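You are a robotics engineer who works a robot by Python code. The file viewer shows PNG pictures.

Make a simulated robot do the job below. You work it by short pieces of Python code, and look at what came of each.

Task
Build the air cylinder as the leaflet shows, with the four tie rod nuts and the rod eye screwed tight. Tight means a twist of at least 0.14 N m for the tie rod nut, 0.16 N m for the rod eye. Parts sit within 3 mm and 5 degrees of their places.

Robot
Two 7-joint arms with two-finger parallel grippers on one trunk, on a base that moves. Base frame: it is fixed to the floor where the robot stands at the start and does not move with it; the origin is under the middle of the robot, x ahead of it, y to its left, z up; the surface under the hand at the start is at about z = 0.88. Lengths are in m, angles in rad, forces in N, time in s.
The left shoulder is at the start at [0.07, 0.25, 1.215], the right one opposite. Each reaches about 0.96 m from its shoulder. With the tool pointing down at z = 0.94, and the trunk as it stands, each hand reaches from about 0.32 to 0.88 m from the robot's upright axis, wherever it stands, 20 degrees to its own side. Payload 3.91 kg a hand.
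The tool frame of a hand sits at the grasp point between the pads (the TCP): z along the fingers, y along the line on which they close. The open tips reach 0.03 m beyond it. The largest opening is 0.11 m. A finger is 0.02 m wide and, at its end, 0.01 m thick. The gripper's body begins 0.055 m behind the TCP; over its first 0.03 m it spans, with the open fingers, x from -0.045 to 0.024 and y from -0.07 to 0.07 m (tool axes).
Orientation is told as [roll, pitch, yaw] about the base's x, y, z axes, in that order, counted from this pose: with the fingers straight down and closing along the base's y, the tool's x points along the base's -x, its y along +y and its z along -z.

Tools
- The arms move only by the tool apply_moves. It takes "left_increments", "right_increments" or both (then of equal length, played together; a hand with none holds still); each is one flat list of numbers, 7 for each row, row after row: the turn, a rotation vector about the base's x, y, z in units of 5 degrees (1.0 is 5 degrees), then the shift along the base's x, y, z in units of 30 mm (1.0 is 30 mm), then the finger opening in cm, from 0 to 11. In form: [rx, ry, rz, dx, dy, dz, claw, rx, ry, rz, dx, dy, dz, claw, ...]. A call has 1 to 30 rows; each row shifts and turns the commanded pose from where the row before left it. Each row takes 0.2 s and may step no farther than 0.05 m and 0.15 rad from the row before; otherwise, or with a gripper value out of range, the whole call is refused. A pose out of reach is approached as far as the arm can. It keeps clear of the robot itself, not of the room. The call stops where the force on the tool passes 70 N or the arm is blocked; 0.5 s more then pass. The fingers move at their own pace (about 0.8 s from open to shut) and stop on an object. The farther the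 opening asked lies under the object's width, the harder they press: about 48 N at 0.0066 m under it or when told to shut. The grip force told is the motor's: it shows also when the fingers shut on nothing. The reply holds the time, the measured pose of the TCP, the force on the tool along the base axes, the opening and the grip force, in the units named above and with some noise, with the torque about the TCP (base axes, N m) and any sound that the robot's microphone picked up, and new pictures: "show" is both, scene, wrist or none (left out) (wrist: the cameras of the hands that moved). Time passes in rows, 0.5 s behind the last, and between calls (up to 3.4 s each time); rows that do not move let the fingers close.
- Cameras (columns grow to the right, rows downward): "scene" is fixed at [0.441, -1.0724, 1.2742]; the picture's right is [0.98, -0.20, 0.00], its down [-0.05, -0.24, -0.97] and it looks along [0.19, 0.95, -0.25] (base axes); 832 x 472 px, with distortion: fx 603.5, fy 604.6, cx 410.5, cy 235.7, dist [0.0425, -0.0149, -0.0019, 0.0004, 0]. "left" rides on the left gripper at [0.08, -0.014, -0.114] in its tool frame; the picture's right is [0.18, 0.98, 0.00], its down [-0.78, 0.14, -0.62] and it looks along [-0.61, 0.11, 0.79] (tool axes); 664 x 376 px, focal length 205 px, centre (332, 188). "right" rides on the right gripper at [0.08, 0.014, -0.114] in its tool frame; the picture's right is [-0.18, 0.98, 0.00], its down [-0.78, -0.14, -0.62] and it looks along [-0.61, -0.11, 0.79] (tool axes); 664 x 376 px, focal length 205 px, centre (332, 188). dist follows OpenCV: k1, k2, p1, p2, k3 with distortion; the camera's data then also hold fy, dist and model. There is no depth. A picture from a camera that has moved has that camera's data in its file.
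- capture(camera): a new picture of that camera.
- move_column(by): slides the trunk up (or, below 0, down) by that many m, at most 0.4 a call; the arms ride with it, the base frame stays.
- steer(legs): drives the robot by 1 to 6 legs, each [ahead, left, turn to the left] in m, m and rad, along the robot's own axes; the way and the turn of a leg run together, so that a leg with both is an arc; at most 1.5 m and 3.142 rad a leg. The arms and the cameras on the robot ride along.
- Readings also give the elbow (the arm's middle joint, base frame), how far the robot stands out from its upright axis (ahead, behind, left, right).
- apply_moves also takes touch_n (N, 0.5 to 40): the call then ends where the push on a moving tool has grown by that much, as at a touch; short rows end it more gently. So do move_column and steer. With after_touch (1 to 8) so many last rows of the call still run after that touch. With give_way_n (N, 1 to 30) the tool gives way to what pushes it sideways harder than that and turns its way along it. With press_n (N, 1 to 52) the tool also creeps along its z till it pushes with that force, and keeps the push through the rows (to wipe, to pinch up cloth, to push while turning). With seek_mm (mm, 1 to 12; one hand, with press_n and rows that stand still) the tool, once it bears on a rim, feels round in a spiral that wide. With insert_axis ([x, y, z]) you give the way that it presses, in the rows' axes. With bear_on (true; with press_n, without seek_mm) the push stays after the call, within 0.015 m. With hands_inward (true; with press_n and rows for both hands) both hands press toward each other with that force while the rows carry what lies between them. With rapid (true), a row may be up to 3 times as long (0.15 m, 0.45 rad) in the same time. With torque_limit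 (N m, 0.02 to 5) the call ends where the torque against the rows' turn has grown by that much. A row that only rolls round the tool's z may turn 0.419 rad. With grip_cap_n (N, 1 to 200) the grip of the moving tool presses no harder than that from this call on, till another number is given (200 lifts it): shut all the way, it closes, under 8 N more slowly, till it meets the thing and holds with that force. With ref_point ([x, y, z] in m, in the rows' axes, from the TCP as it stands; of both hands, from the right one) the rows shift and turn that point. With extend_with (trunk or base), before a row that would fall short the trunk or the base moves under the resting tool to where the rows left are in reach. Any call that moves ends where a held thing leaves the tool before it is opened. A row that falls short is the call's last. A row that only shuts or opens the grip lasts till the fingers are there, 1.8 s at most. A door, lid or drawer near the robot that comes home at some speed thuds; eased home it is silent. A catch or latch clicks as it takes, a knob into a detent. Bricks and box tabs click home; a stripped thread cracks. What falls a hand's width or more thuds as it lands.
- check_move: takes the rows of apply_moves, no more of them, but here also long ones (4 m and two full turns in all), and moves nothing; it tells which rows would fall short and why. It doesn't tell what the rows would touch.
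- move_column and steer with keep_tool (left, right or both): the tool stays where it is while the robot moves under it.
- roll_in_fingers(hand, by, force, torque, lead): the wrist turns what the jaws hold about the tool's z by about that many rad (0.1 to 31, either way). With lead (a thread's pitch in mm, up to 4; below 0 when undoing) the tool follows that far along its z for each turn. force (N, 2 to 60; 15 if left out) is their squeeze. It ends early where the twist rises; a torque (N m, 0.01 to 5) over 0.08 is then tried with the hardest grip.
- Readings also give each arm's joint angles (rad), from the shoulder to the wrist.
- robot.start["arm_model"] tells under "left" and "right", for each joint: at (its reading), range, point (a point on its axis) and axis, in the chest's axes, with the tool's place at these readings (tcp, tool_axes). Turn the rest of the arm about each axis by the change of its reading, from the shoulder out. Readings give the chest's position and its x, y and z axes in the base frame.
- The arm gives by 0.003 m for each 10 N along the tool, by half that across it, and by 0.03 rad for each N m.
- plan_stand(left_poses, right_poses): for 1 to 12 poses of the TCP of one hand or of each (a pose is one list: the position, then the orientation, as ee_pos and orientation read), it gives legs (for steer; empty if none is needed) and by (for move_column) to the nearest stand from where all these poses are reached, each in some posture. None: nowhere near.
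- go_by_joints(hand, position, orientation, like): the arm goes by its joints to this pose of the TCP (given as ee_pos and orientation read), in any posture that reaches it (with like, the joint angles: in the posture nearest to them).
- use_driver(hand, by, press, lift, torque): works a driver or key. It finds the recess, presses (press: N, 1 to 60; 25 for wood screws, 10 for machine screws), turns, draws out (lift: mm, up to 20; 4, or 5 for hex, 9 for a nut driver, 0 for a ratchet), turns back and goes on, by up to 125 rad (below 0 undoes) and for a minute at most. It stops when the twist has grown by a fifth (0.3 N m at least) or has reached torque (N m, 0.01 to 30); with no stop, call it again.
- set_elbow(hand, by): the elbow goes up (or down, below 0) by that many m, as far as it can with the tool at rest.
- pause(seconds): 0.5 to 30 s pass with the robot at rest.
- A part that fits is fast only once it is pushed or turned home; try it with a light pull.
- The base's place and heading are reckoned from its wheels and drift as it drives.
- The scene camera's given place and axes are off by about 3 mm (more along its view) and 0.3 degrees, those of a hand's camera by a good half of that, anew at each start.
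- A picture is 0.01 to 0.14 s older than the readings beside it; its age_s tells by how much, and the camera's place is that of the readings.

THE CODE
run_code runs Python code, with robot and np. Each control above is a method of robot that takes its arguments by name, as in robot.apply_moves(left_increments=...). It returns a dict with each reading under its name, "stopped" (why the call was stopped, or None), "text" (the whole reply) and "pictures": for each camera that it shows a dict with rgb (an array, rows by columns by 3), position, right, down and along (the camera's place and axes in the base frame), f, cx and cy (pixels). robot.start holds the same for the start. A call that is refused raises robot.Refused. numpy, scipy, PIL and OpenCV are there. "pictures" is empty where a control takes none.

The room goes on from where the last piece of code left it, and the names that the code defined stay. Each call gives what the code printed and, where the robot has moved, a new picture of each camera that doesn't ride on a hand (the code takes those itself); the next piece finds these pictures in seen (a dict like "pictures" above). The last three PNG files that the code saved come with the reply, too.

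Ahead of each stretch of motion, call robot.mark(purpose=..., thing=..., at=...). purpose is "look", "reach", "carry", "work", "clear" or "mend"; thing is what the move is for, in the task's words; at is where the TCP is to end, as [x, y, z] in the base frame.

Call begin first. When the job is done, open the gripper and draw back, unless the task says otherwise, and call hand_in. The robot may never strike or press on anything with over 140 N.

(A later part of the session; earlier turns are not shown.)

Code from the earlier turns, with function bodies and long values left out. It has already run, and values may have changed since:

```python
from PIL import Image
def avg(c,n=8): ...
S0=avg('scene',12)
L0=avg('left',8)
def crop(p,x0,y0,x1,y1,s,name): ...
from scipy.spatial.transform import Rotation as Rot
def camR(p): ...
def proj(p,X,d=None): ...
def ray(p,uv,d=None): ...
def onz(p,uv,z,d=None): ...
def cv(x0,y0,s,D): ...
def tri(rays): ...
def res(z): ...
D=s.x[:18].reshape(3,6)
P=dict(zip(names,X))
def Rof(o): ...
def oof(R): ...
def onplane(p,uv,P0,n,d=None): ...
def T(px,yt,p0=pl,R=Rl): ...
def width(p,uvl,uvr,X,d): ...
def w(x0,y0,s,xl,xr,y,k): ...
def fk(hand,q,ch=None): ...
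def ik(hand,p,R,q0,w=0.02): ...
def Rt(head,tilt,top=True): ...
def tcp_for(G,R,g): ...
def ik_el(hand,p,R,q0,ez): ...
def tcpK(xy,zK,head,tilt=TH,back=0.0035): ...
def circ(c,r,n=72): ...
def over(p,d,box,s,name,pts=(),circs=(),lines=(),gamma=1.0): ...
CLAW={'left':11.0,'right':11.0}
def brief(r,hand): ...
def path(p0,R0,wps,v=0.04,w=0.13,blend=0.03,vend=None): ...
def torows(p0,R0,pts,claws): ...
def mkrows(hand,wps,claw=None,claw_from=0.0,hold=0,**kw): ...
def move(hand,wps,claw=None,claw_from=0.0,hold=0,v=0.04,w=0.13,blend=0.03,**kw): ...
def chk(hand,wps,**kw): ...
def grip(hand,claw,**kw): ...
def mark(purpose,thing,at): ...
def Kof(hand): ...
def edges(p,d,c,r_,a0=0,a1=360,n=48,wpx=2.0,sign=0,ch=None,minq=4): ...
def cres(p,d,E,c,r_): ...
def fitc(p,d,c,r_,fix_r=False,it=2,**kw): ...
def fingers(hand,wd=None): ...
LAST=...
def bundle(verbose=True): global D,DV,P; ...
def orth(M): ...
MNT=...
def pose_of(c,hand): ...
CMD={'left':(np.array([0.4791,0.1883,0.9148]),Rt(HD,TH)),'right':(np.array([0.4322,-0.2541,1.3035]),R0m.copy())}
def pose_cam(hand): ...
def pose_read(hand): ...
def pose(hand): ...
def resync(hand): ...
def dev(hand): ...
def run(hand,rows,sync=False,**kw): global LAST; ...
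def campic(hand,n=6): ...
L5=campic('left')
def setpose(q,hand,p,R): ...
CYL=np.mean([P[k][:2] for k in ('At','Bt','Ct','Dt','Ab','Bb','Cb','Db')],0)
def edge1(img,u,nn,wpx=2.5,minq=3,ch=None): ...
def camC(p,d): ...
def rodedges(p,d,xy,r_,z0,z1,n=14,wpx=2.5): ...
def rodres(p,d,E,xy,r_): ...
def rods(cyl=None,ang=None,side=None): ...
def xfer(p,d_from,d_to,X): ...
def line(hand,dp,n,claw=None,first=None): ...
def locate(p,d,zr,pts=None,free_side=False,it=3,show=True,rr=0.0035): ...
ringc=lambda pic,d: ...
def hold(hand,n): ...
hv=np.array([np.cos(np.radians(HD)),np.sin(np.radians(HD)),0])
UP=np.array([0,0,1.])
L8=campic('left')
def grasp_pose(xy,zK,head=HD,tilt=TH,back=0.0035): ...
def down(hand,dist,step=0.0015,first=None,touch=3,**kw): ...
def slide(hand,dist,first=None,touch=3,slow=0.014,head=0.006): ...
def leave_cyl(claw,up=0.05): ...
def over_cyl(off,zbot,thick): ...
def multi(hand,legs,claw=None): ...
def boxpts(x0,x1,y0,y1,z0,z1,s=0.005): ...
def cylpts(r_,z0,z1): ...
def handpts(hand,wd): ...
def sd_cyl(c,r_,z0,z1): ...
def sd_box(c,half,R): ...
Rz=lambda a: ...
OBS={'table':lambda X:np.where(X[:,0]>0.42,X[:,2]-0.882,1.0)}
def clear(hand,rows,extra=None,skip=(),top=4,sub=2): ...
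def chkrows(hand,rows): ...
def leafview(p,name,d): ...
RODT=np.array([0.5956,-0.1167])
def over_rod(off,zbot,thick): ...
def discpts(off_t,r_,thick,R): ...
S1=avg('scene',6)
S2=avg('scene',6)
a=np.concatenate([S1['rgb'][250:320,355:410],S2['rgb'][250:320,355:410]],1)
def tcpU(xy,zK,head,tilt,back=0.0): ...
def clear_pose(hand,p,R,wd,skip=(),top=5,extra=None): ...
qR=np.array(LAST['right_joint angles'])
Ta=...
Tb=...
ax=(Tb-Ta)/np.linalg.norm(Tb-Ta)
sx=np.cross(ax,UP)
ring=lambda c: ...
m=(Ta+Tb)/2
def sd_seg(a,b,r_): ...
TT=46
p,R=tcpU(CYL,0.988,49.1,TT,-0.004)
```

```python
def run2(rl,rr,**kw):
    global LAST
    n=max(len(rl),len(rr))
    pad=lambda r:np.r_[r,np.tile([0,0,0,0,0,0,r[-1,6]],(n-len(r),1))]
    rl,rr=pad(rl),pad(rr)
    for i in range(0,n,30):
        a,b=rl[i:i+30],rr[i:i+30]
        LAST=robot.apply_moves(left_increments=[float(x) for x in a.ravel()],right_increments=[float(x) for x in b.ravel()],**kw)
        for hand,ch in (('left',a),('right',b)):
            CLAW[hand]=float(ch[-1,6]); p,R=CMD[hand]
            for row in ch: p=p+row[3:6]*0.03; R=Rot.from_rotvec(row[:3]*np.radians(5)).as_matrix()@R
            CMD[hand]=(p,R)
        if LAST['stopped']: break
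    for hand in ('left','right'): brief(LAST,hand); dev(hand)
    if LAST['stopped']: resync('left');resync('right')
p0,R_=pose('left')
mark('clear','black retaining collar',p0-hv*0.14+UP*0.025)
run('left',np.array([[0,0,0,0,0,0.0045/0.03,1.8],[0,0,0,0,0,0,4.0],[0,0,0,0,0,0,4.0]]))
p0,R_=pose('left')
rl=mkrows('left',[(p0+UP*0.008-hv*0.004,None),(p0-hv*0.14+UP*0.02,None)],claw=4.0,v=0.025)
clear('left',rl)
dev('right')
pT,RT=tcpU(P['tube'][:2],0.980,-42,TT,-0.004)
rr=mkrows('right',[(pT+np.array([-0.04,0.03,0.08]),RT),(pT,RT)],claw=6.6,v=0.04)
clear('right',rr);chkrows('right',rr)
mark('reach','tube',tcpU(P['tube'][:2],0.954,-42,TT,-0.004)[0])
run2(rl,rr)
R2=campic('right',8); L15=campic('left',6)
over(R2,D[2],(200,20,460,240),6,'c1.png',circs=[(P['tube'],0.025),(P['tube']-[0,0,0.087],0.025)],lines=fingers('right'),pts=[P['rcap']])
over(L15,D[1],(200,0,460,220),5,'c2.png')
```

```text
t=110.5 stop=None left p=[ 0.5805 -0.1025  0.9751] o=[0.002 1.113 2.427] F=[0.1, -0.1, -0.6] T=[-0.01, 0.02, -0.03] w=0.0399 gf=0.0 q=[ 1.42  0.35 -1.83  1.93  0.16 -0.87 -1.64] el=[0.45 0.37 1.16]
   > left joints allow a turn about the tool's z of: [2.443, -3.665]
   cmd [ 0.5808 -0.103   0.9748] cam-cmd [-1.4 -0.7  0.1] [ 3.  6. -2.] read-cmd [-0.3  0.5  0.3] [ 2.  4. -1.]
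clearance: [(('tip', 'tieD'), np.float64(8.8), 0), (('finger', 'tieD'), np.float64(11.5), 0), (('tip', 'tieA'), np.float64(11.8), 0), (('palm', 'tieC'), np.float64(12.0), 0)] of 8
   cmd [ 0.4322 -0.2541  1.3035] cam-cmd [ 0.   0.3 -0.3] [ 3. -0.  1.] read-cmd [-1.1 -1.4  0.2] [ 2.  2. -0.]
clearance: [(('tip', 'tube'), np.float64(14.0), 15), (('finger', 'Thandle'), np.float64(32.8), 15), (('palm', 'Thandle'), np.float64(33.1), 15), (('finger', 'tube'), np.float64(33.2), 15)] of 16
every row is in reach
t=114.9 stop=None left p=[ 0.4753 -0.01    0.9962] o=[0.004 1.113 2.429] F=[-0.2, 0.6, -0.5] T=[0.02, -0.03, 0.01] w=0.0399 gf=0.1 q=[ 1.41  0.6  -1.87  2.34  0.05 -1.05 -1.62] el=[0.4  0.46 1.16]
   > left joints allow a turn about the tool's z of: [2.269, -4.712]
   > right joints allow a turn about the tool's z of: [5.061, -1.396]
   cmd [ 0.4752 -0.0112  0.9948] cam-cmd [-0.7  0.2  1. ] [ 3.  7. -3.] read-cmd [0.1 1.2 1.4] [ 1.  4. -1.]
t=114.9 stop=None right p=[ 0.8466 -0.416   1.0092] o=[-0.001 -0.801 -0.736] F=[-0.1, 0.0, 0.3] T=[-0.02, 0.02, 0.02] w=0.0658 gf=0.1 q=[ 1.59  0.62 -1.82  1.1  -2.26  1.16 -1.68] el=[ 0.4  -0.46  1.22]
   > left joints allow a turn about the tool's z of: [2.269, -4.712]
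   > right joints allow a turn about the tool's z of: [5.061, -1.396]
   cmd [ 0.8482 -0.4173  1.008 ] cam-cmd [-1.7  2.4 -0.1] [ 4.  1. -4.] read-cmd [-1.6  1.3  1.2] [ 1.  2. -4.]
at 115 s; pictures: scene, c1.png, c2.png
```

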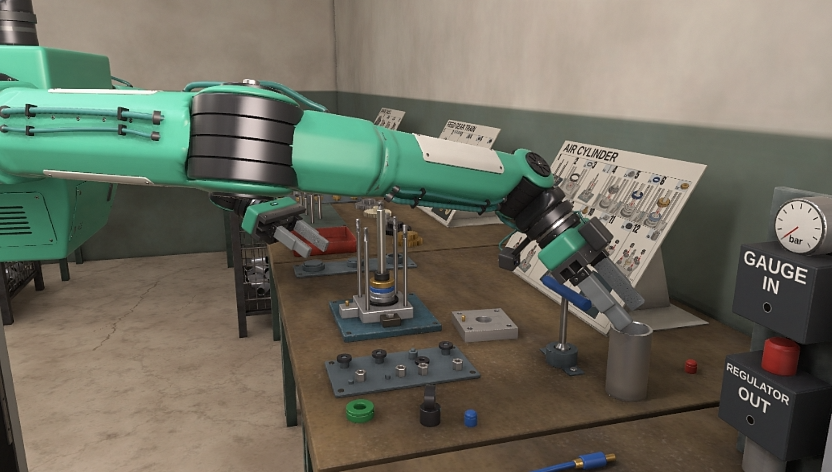

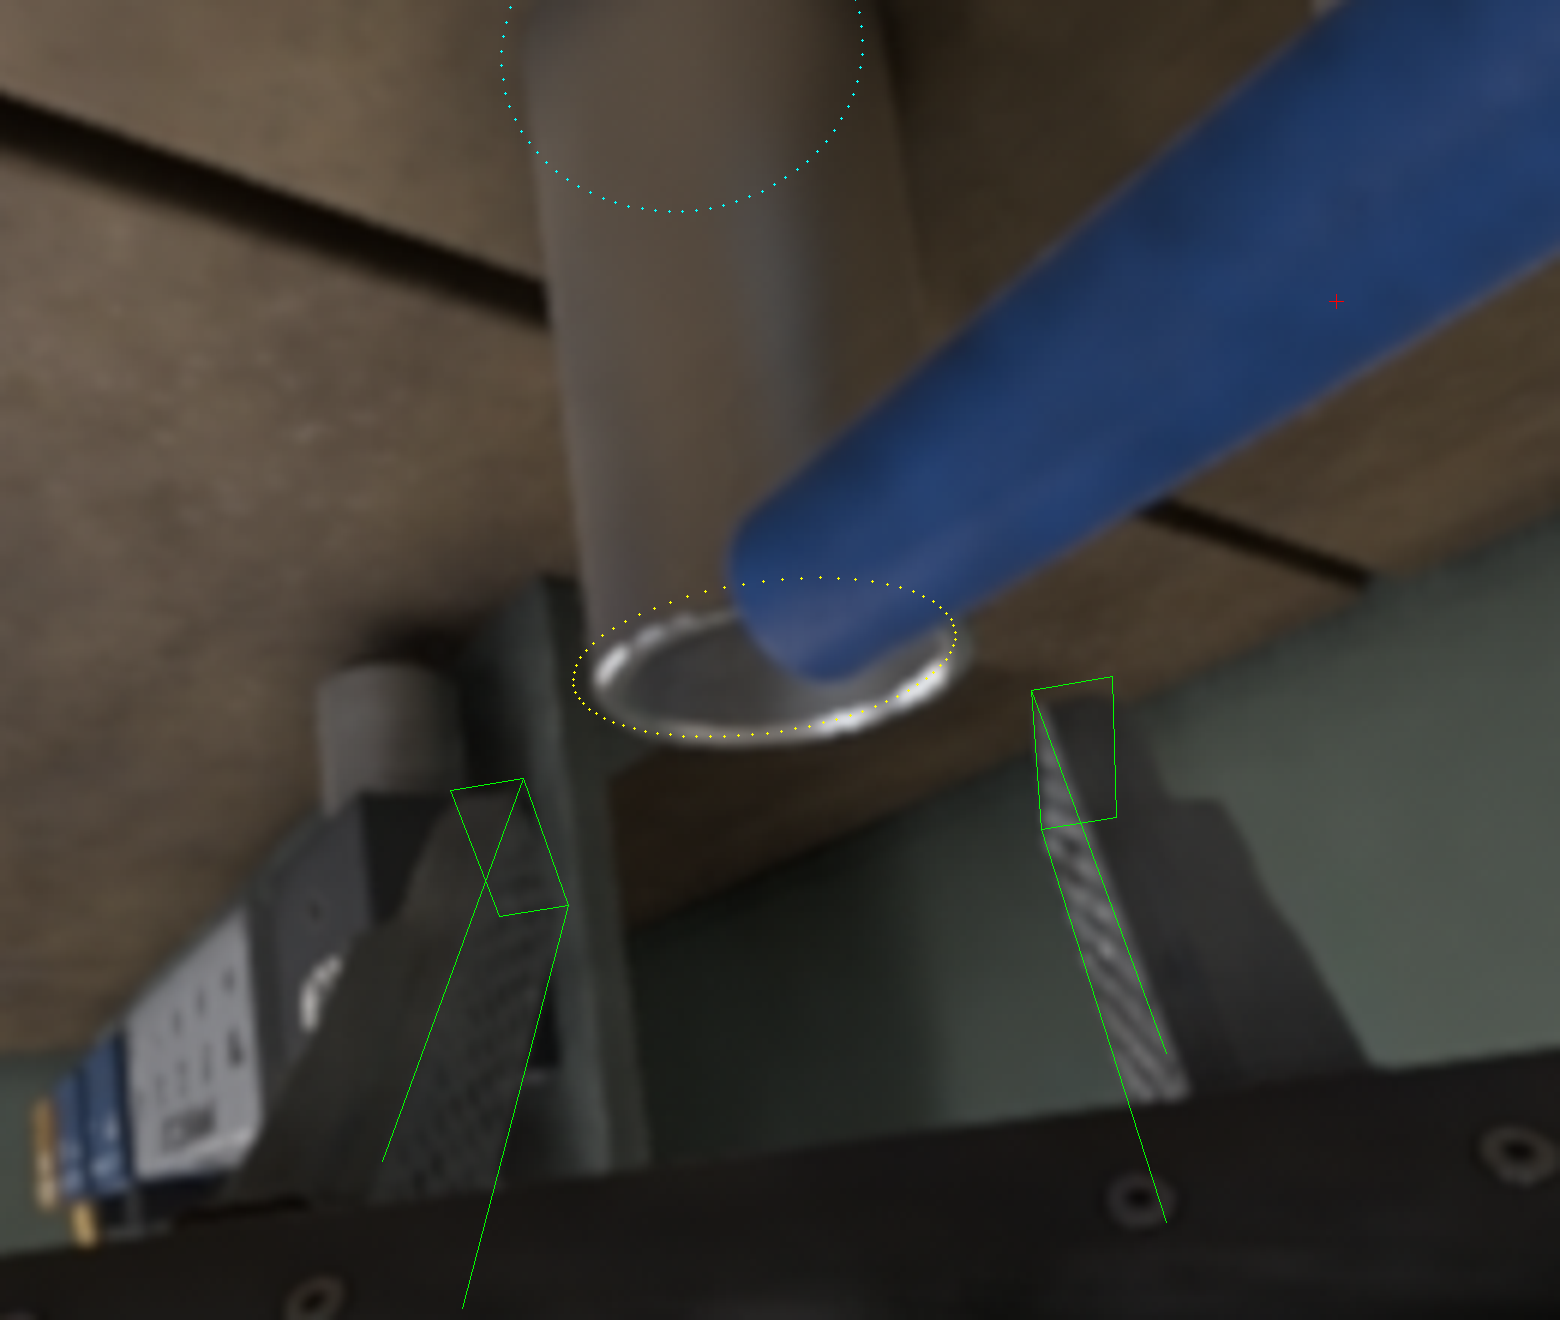

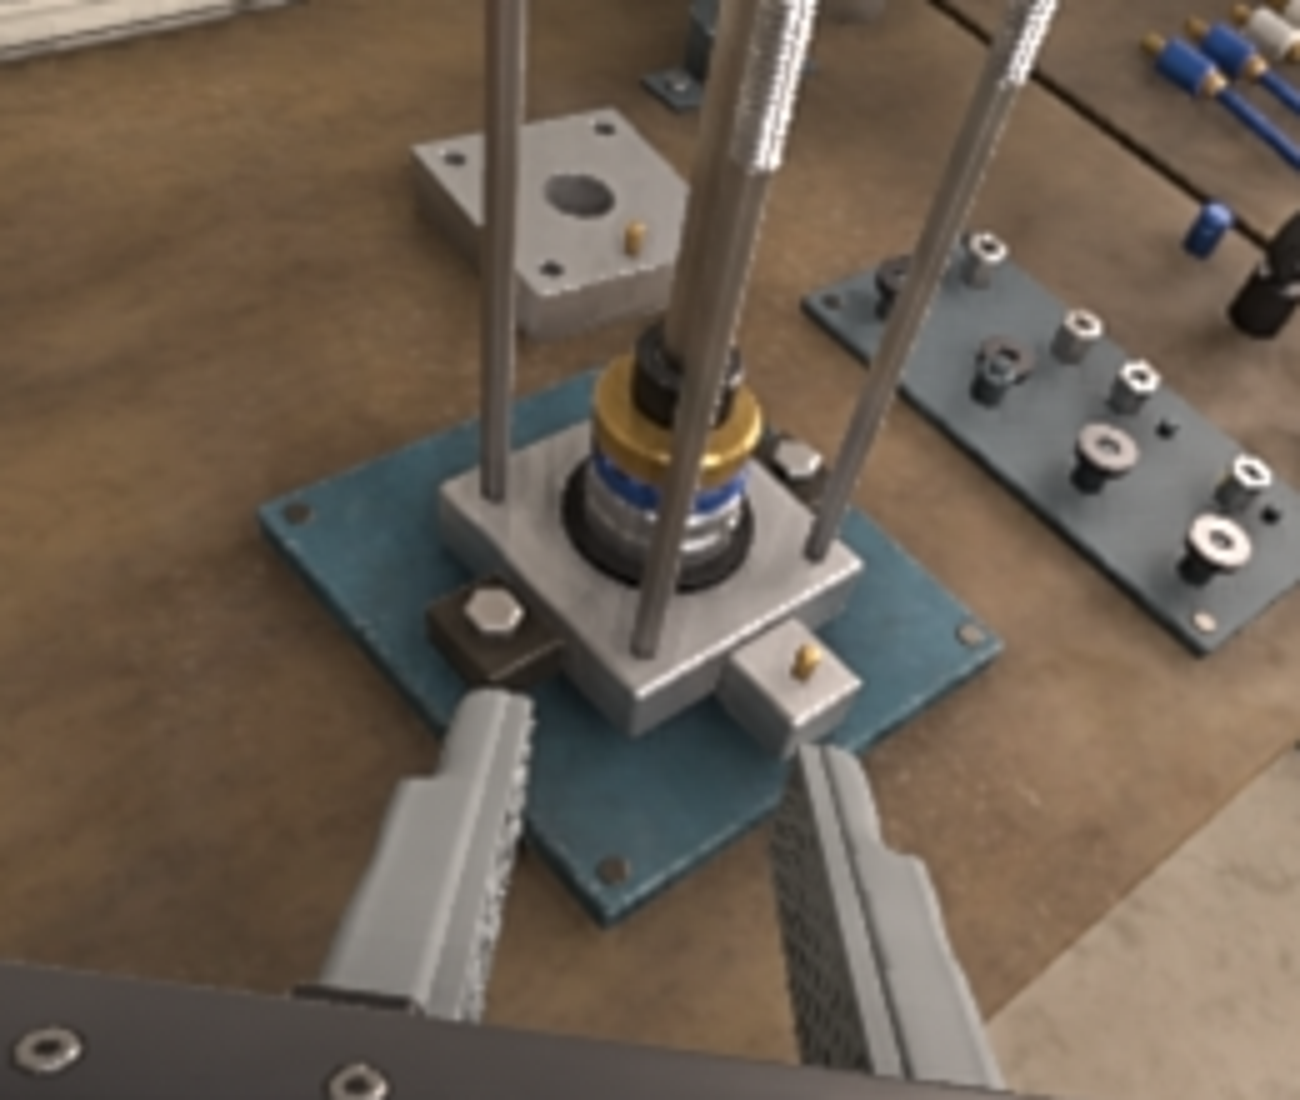

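```python
def toolcam(hand):
    off,M=MNT[hand]; return dict(position=off,right=M[0],down=M[1],along=M[2],f=205.4,cx=332.,cy=188.)
def tipres(hand,d,wd,uvs):
    X=np.array([[0.01,-wd/2-0.0007,0.03],[0.01,wd/2+0.0007,0.03]]); return proj(toolcam(hand),X,d)-np.array(uvs)
print(tipres('left',D[1],0.056,[(260+35.7,100+38.5),(260+109.8,100+51.0)]))
uvR=[(200+520/6,20+797/6),(200+1035/6,20+708/6)]
print(tipres('right',D[2],0.0658,uvR))
S1=avg('scene',6)
over(S1,D[0],(540,230,680,350),11,'c1.png',lines=fingers('right'),circs=[(P['tube'],0.025)],gamma=0.7)
over(R2,D[2],(260,100,400,200),11,'c2.png',gamma=0.5)
```

```text
[[-0.8913 -0.7537]
 [-1.3186 -1.0411]]
[[-0.3136 -2.9591]
 [ 0.329  -3.0192]]
at 115 s; pictures: c1.png, c2.png
```

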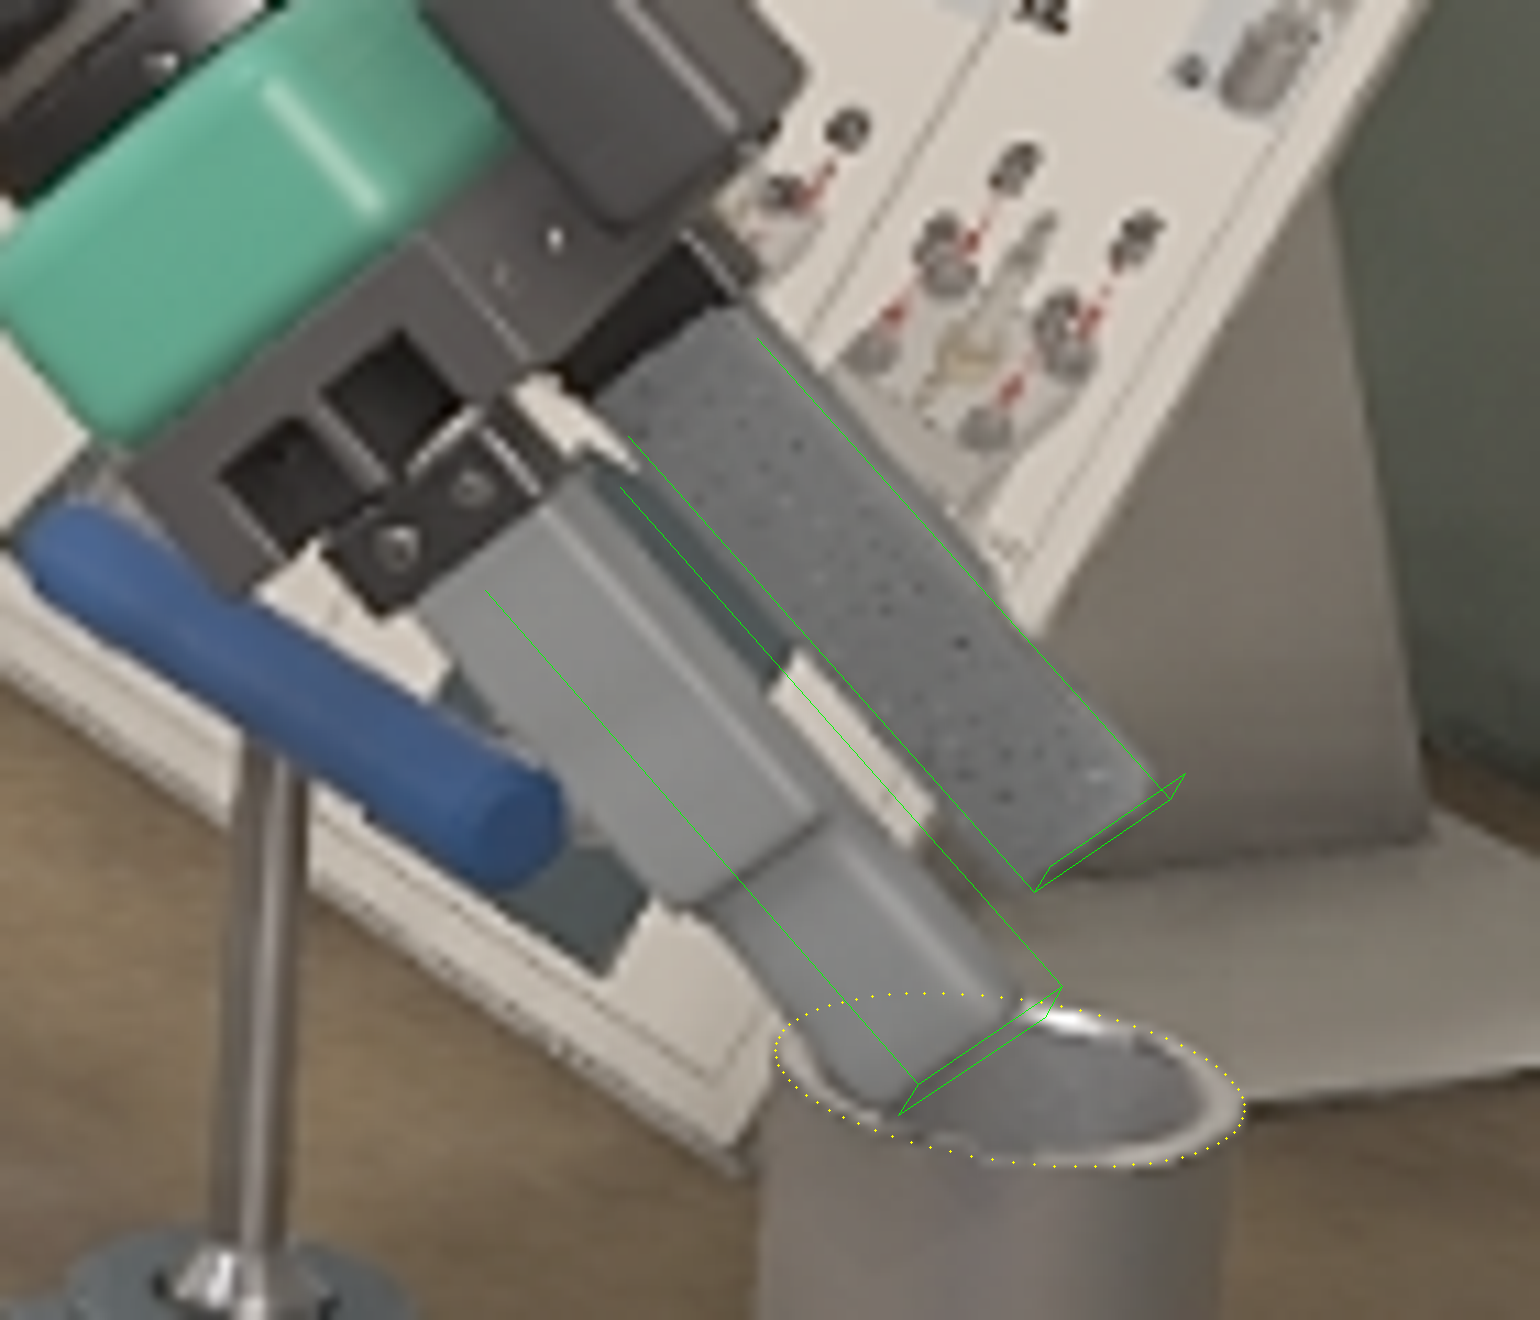

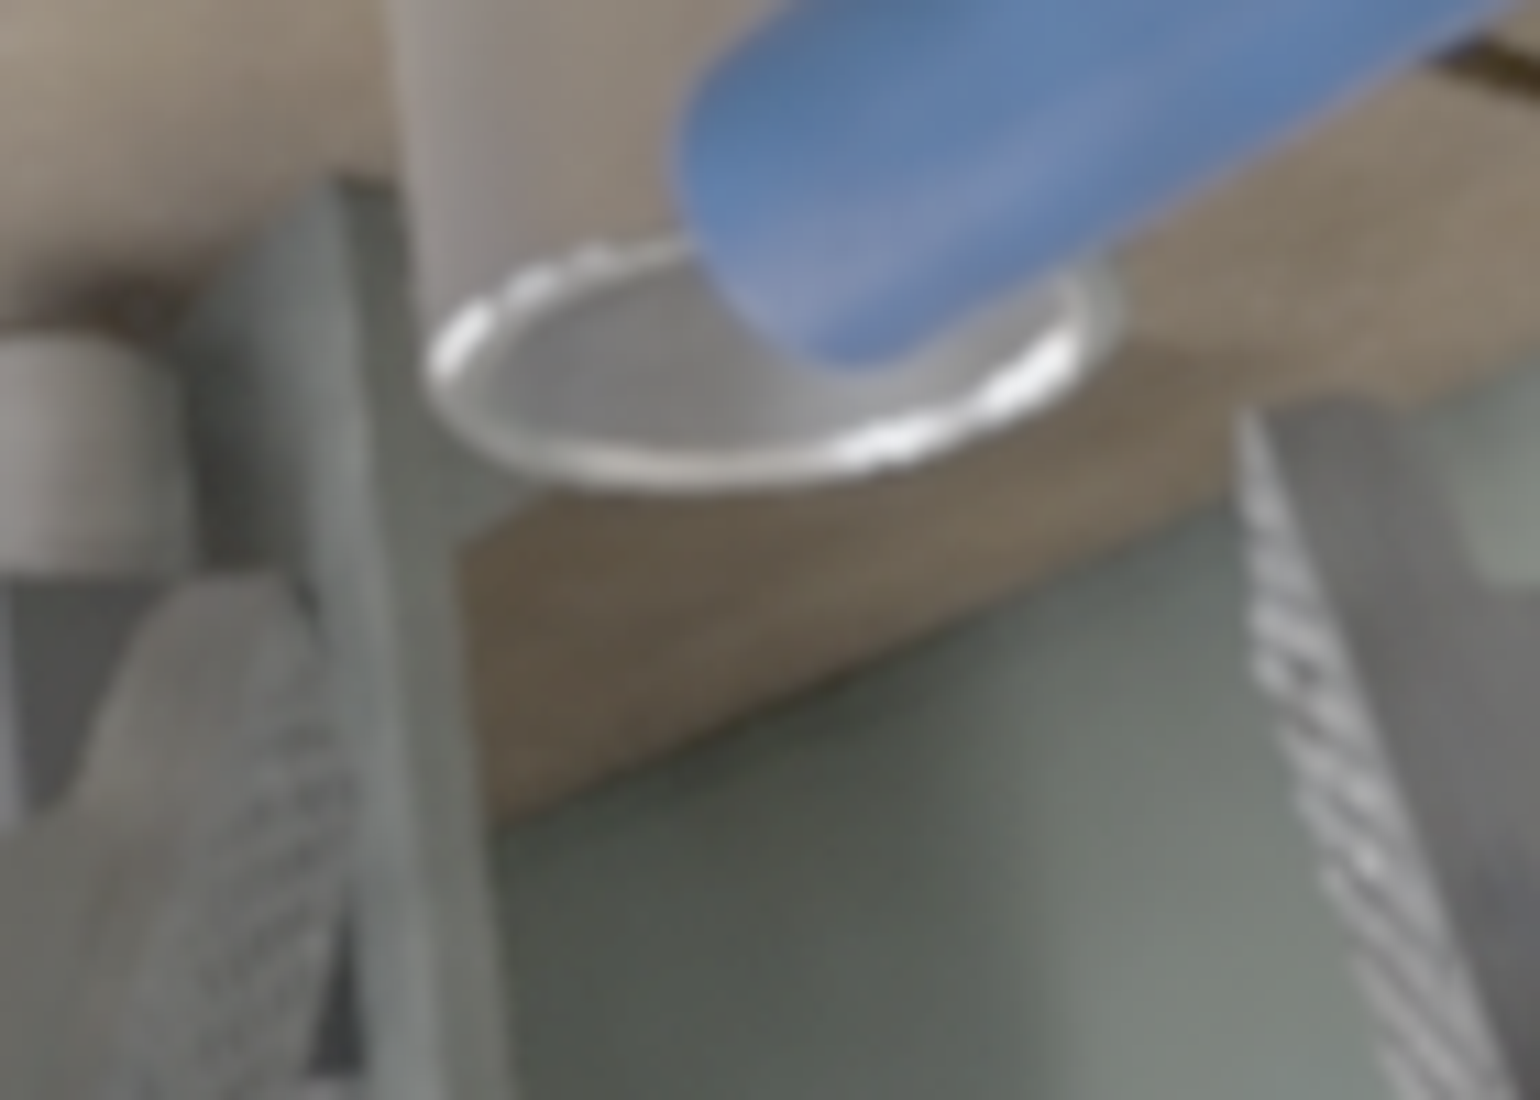

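```python
DR=D[2].copy(); DR[1]-=0.0017
pT,RT=tcpU(P['tube'][:2]+np.array([0.0033,-0.0004]),0.9545,-42,TT,-0.004)
move('right',[(pT,RT)],v=0.012,touch_n=4)
R2=campic('right',8); S1=avg('scene',6)
tc=P['tube']+np.array([0.0033,-0.0004,0])
over(R2,DR,(240,40,430,210),8,'c1.png',circs=[(tc,0.025),(tc-[0,0,0.05],0.025)],lines=fingers('right'),gamma=0.6)
over(S1,D[0],(540,230,680,370),9,'c2.png',gamma=0.7)
```

```text
t=116.5 stop=None right p=[ 0.8496 -0.4179  0.9832] o=[-0.001 -0.801 -0.736] F=[-0.5, 0.2, 0.6] T=[-0.04, 0.0, 0.01] w=0.0658 gf=0.1 q=[ 1.55  0.6  -1.83  1.06 -2.28  1.12 -1.67] el=[ 0.41 -0.46  1.21]
   > right joints allow a turn about the tool's z of: [5.061, -1.396]
   cmd [ 0.8515 -0.4177  0.9825] cam-cmd [ 0.4  1.7 -0.6] [ 2.  1. -2.] read-cmd [-1.9 -0.2  0.7] [ 1.  2. -4.]
at 116 s; pictures: scene, c1.png, c2.png
```

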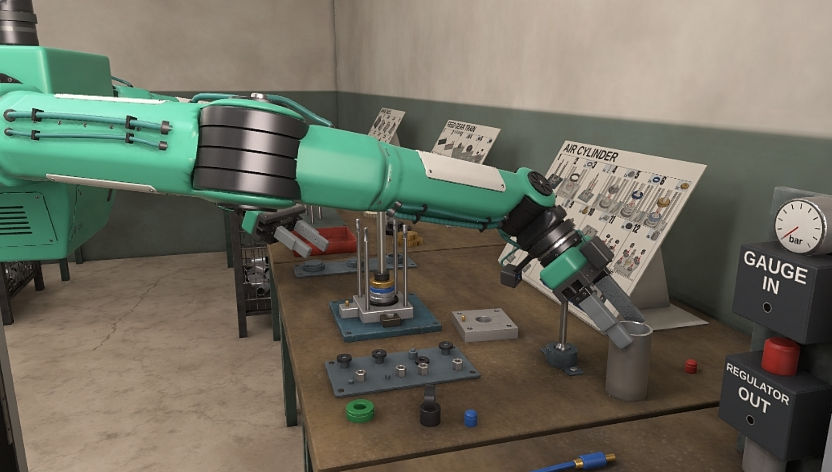

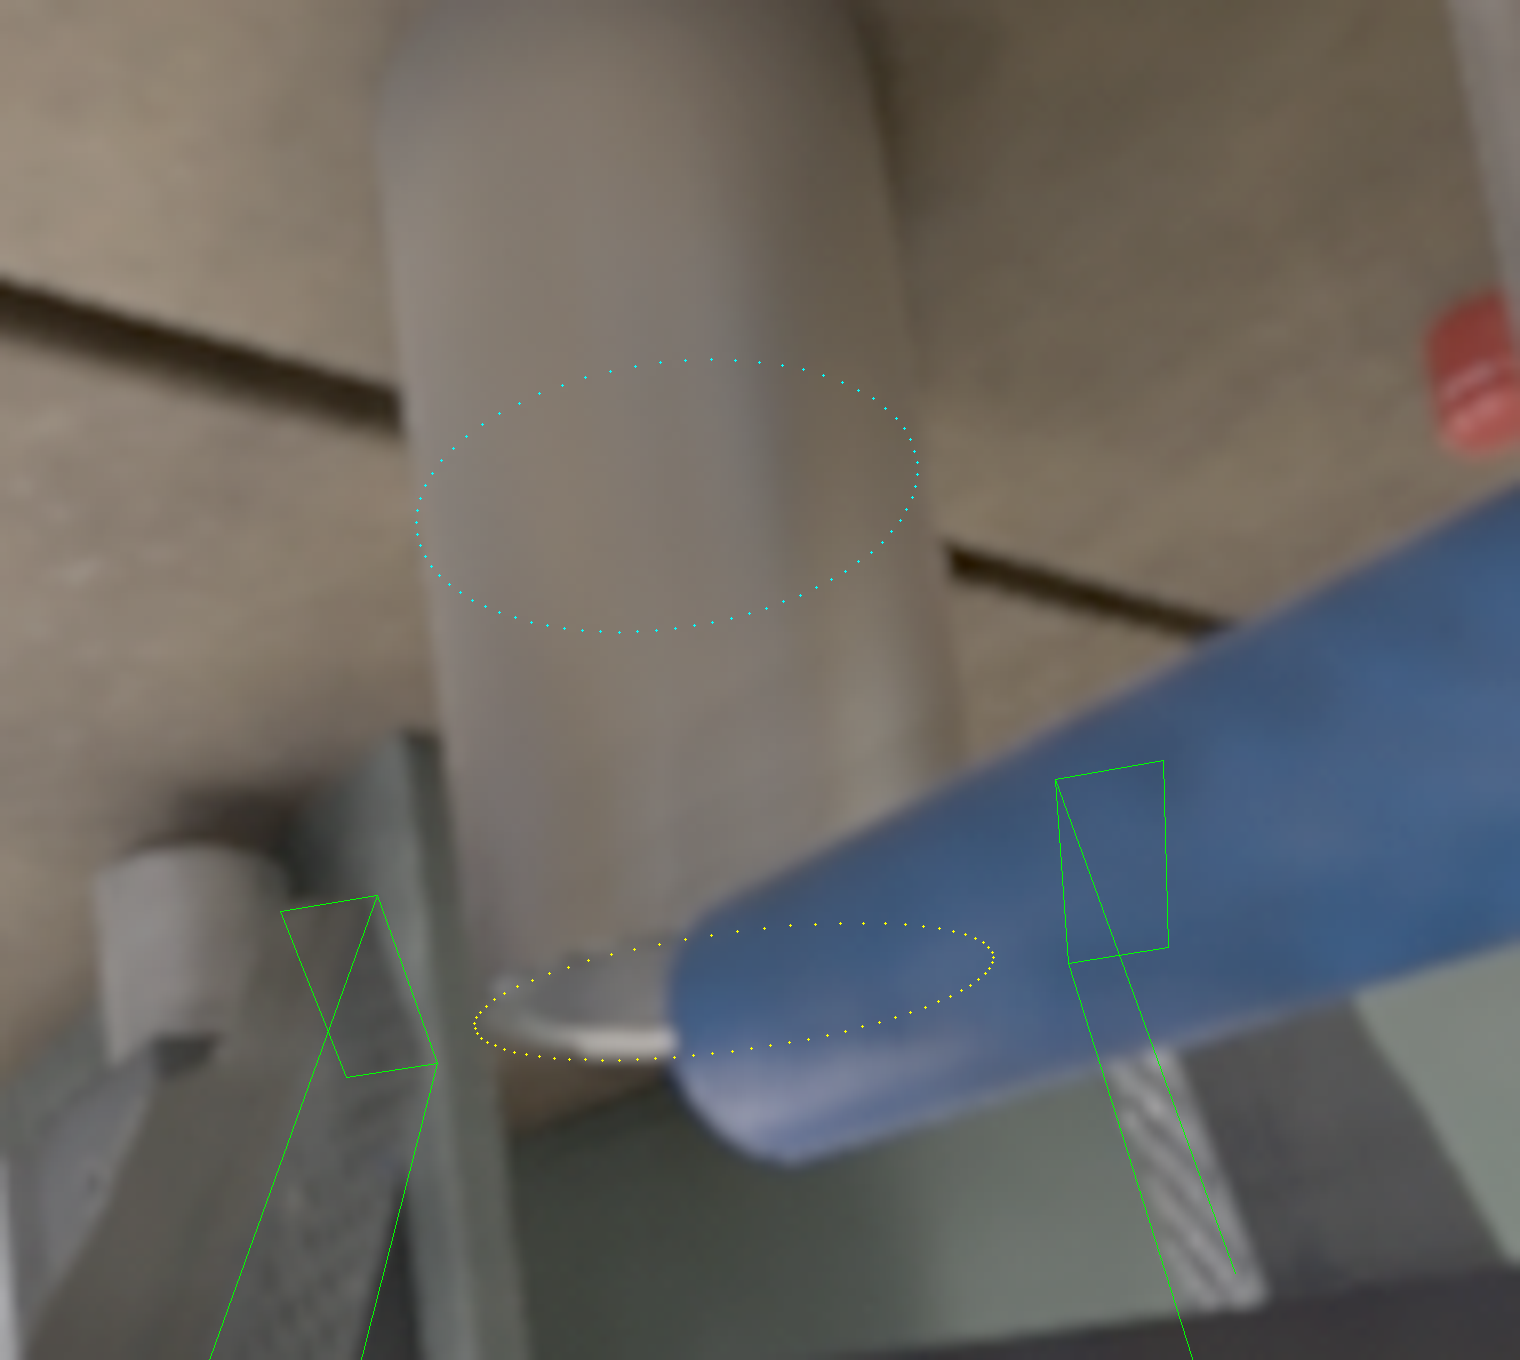

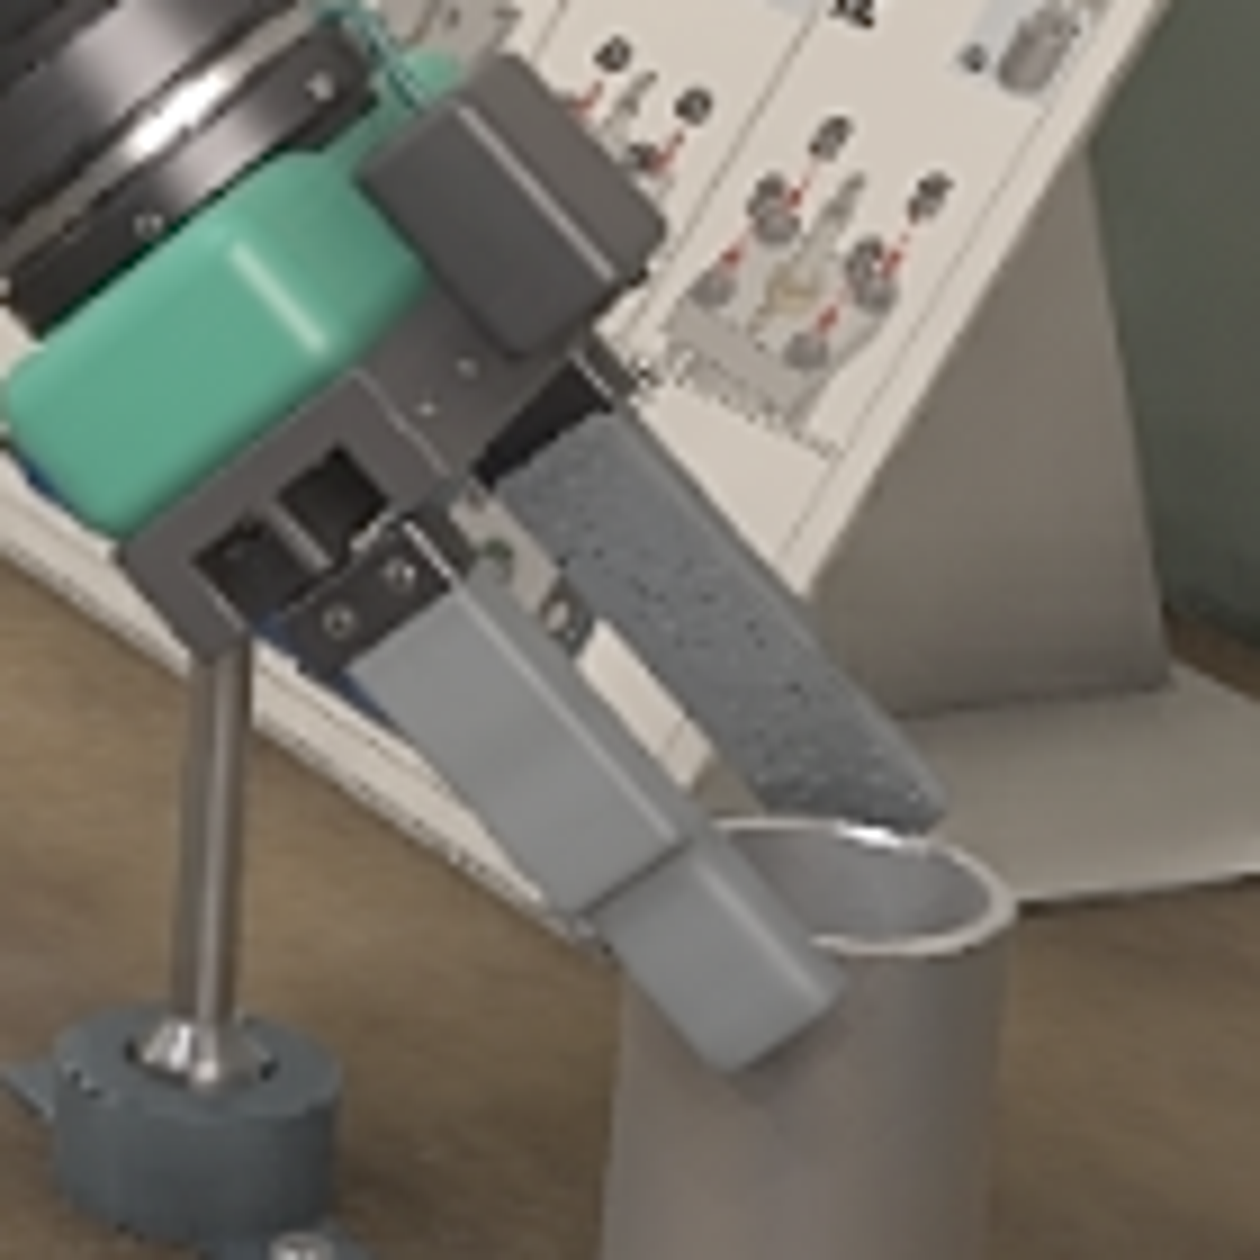

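```python
run('right',np.array([[0,0,0,0.0003/0.03,0.0004/0.03,0,5.8],[0,0,0,0,0,0,5.8]]))
grip('right',4.3,grip_cap_n=45)
R2=campic('right',8); S1=avg('scene',6)
p0,R_=pose('right'); tc=tc+np.array([0.0003,0.0004,0])
over(R2,DR,(240,30,430,210),7,'c1.png',circs=[(tc,0.025),(tc-[0,0,0.05],0.025),(tc-[0,0,0.087],0.025)],lines=fingers('right'),gamma=0.6)
over(S1,D[0],(560,260,680,410),9,'c2.png',circs=[(P['tube'],0.025),(P['tube']-[0,0,0.087],0.025)],gamma=0.7)
```

```text
t=117.2 stop=None right p=[ 0.8496 -0.4178  0.983 ] o=[-0.001 -0.801 -0.736] F=[0.2, -0.5, -0.8] T=[-0.02, -0.01, -0.01] w=0.058 gf=0.0 q=[ 1.56  0.6  -1.83  1.06 -2.28  1.12 -1.67] el=[ 0.41 -0.46  1.21]
   > right joints allow a turn about the tool's z of: [5.061, -1.396]
   cmd [ 0.8518 -0.4173  0.9825] cam-cmd [-0.8  0.7  0.6] [ 2.  3. -4.] read-cmd [-2.2 -0.5  0.5] [ 1.  2. -4.]
t=117.8 stop=None right p=[ 0.8493 -0.4175  0.9828] o=[-0.003 -0.797 -0.735] F=[-0.2, 0.8, 0.6] T=[-0.04, 0.02, 0.03] w=0.0496 gf=32.9 q=[ 1.56  0.6  -1.83  1.06 -2.27  1.12 -1.67] el=[ 0.41 -0.46  1.21]
   > right joints allow a turn about the tool's z of: [5.061, -1.396]
   cmd [ 0.8518 -0.4173  0.9825] cam-cmd [-1.1  0.9  0.5] [ 1.  5. -3.] read-cmd [-2.5 -0.2  0.3] [ 2.  6. -4.]
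at 118 s; pictures: scene, c1.png, c2.png
```

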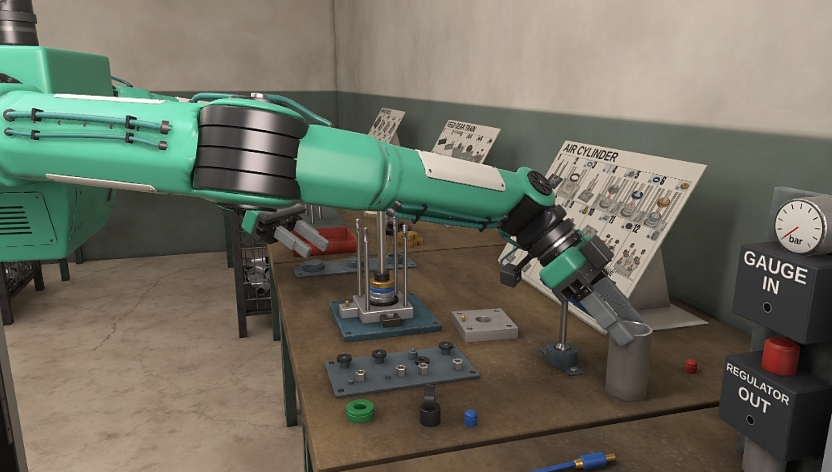

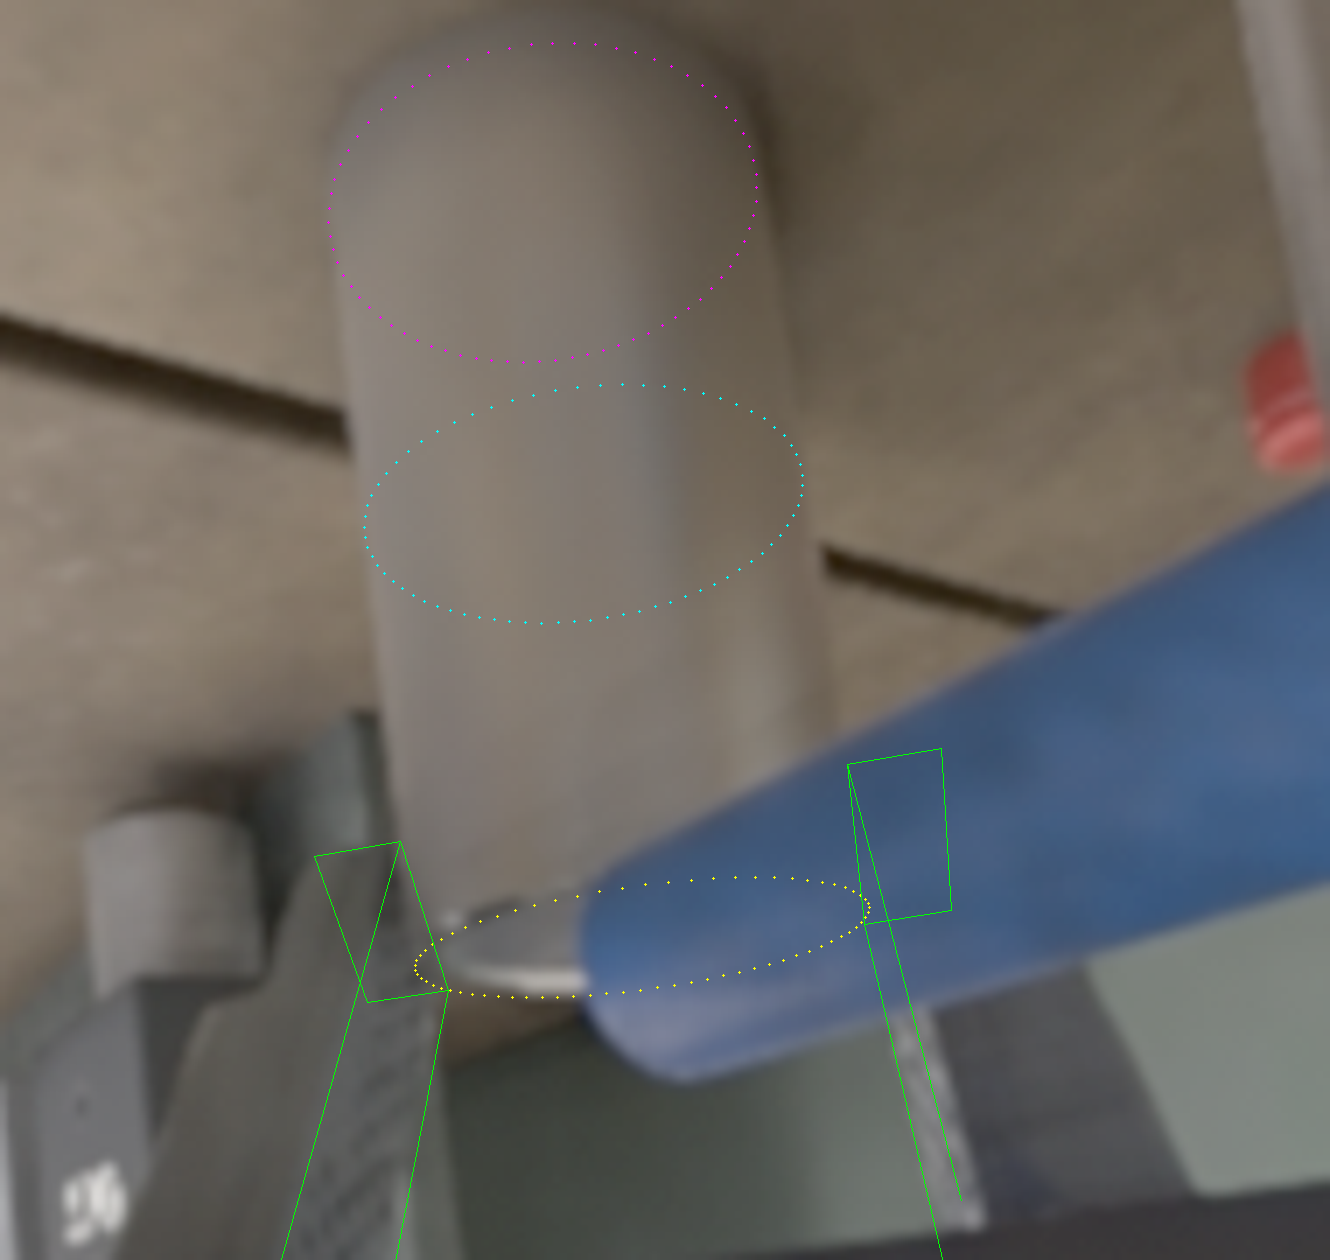

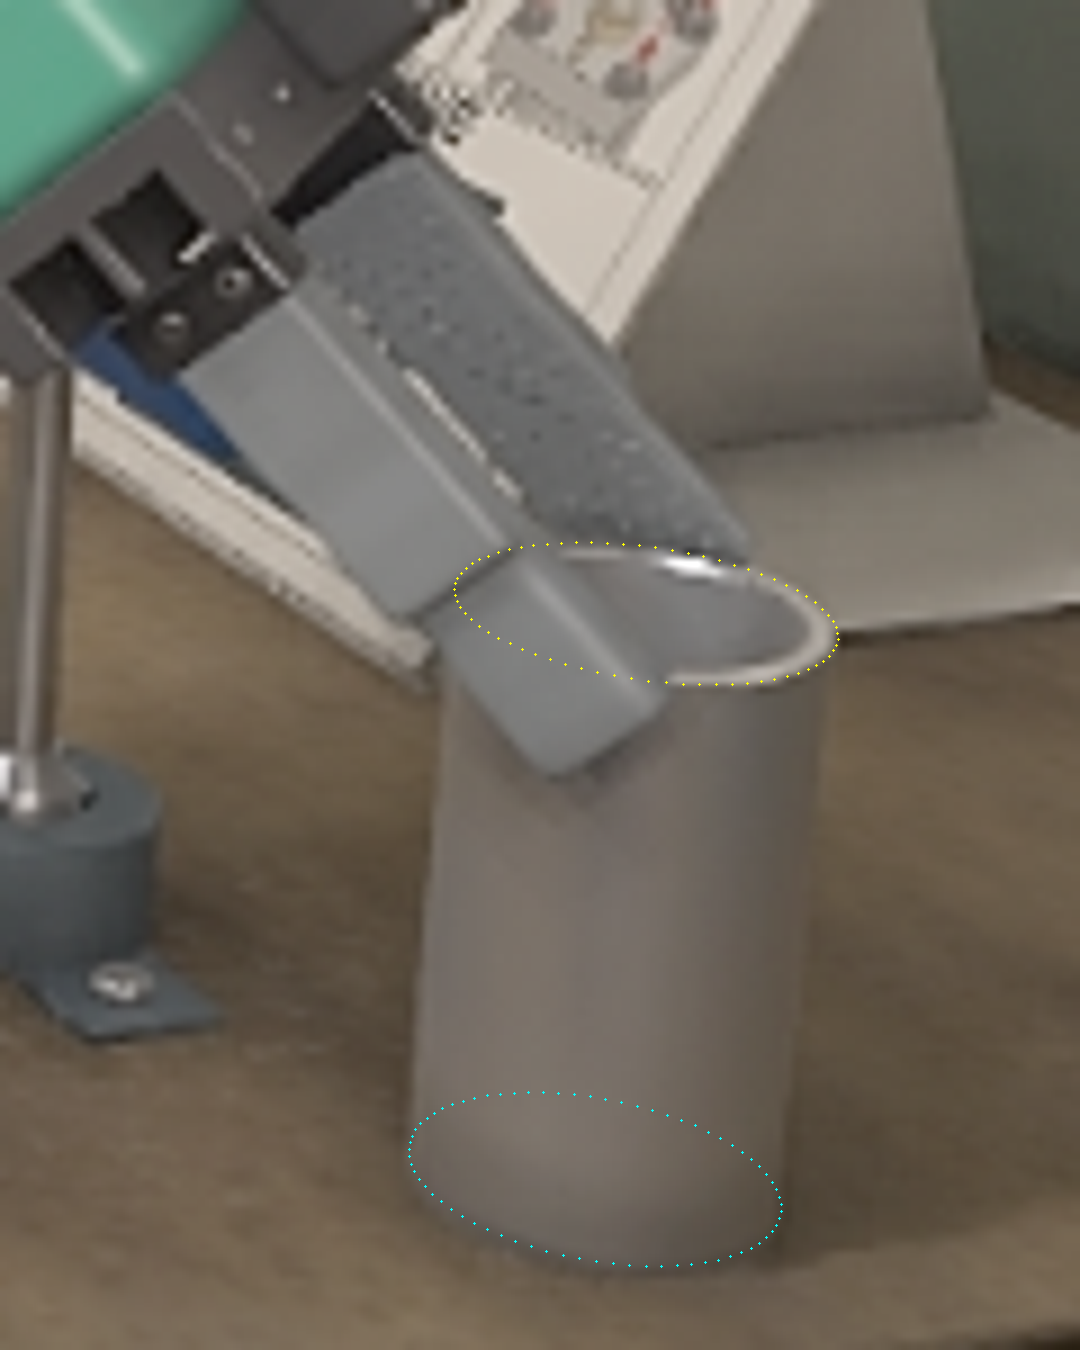

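```python
from scipy.spatial import cKDTree
def other_obs(hand):
    p,R=pose(hand); X=np.concatenate(list(handpts(hand,LAST[hand+'_grip_width']).values())); T=cKDTree(p+X@R.T)
    return lambda W:T.query(W)[0]
OBS.pop('tube'); OBS['lefthand']=other_obs('left')
TL=0.088
offT_t=R_.T@np.array([0.0121,-0.0126,P['tube'][2]-0.9829]); RP=Rt(49.1,TT,False); offT=RP@offT_t; print(offT)
pA=over_cyl(offT,1.104,TL); pB=over_cyl(offT,0.958,TL)
mid=np.array([0.74,-0.30,pA[2]])
mark('carry','tube',over_cyl(offT,0.916,TL))
rows=multi('right',[([(p0+UP*0.14,None),(mid,Rt(0,TT,False)),(pA,RP)],dict(v=0.04)),([(pB,None)],dict(v=0.022))])
clear('right',rows,extra=discpts(offT_t,0.0253,TL,RP),top=8);chkrows('right',rows);print(len(rows))
```

```text
[ 0.0124  0.0123 -0.0133]
clearance: [(('tip', 'tieC'), np.float64(4.6), 25), (('tip', 'tieB'), np.float64(6.3), 25), (('load', 'table'), np.float64(7.0), 0), (('finger', 'tieC'), np.float64(13.9), 26), (('finger', 'tieB'), np.float64(14.1), 26), (('palm', 'Thandle'), np.float64(15.3), 0), (('load', 'tieB'), np.float64(15.6), 24), (('load', 'tieD'), np.float64(15.7), 21)] of 27
every row is in reach
27
at 118 s; pictures: scene
```

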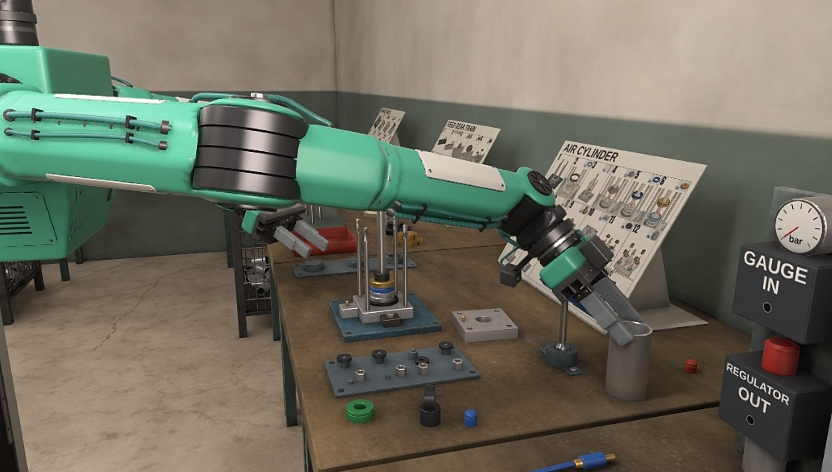

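```python
rows=mkrows('right',[(p0+UP*0.14,None),(mid,Rt(0,TT,False)),(pA,RP)],v=0.04)
run('right',rows)
S1=avg('scene',6); R2=campic('right',6)
p,R=pose('right'); tc=p+offT
over(S1,D[0],(320,100,440,250),9,'c1.png',circs=[(tc,0.0253),(tc-[0,0,TL],0.0253)],gamma=0.8)
over(R2,DR,(200,0,470,210),6,'c2.png',circs=[(tc,0.0253),(tc-[0,0,TL],0.0253)],pts=[np.r_[RODT,1.084]]+[P[k] for k in ('At','Bt','Ct','Dt')],gamma=0.7)
```

```text
t=121.9 stop=None right p=[ 0.5796 -0.1295  1.2074] o=[ 0.008 -0.799  0.852] F=[-0.3, -0.3, -4.3] T=[-0.09, 0.04, 0.02] w=0.0499 gf=47.8 q=[ 1.87  0.92 -1.57  2.05 -1.56  0.93 -2.79] el=[ 0.32 -0.56  1.29]
   > right joints allow a turn about the tool's z of: [5.76, -0.175]
   cmd [ 0.5826 -0.1294  1.2053] cam-cmd [-1.8  0.9  1.7] [2. 6. 0.] read-cmd [-3.  -0.1  2.1] [1. 7. 1.]
at 122 s; pictures: scene, c1.png, c2.png
```

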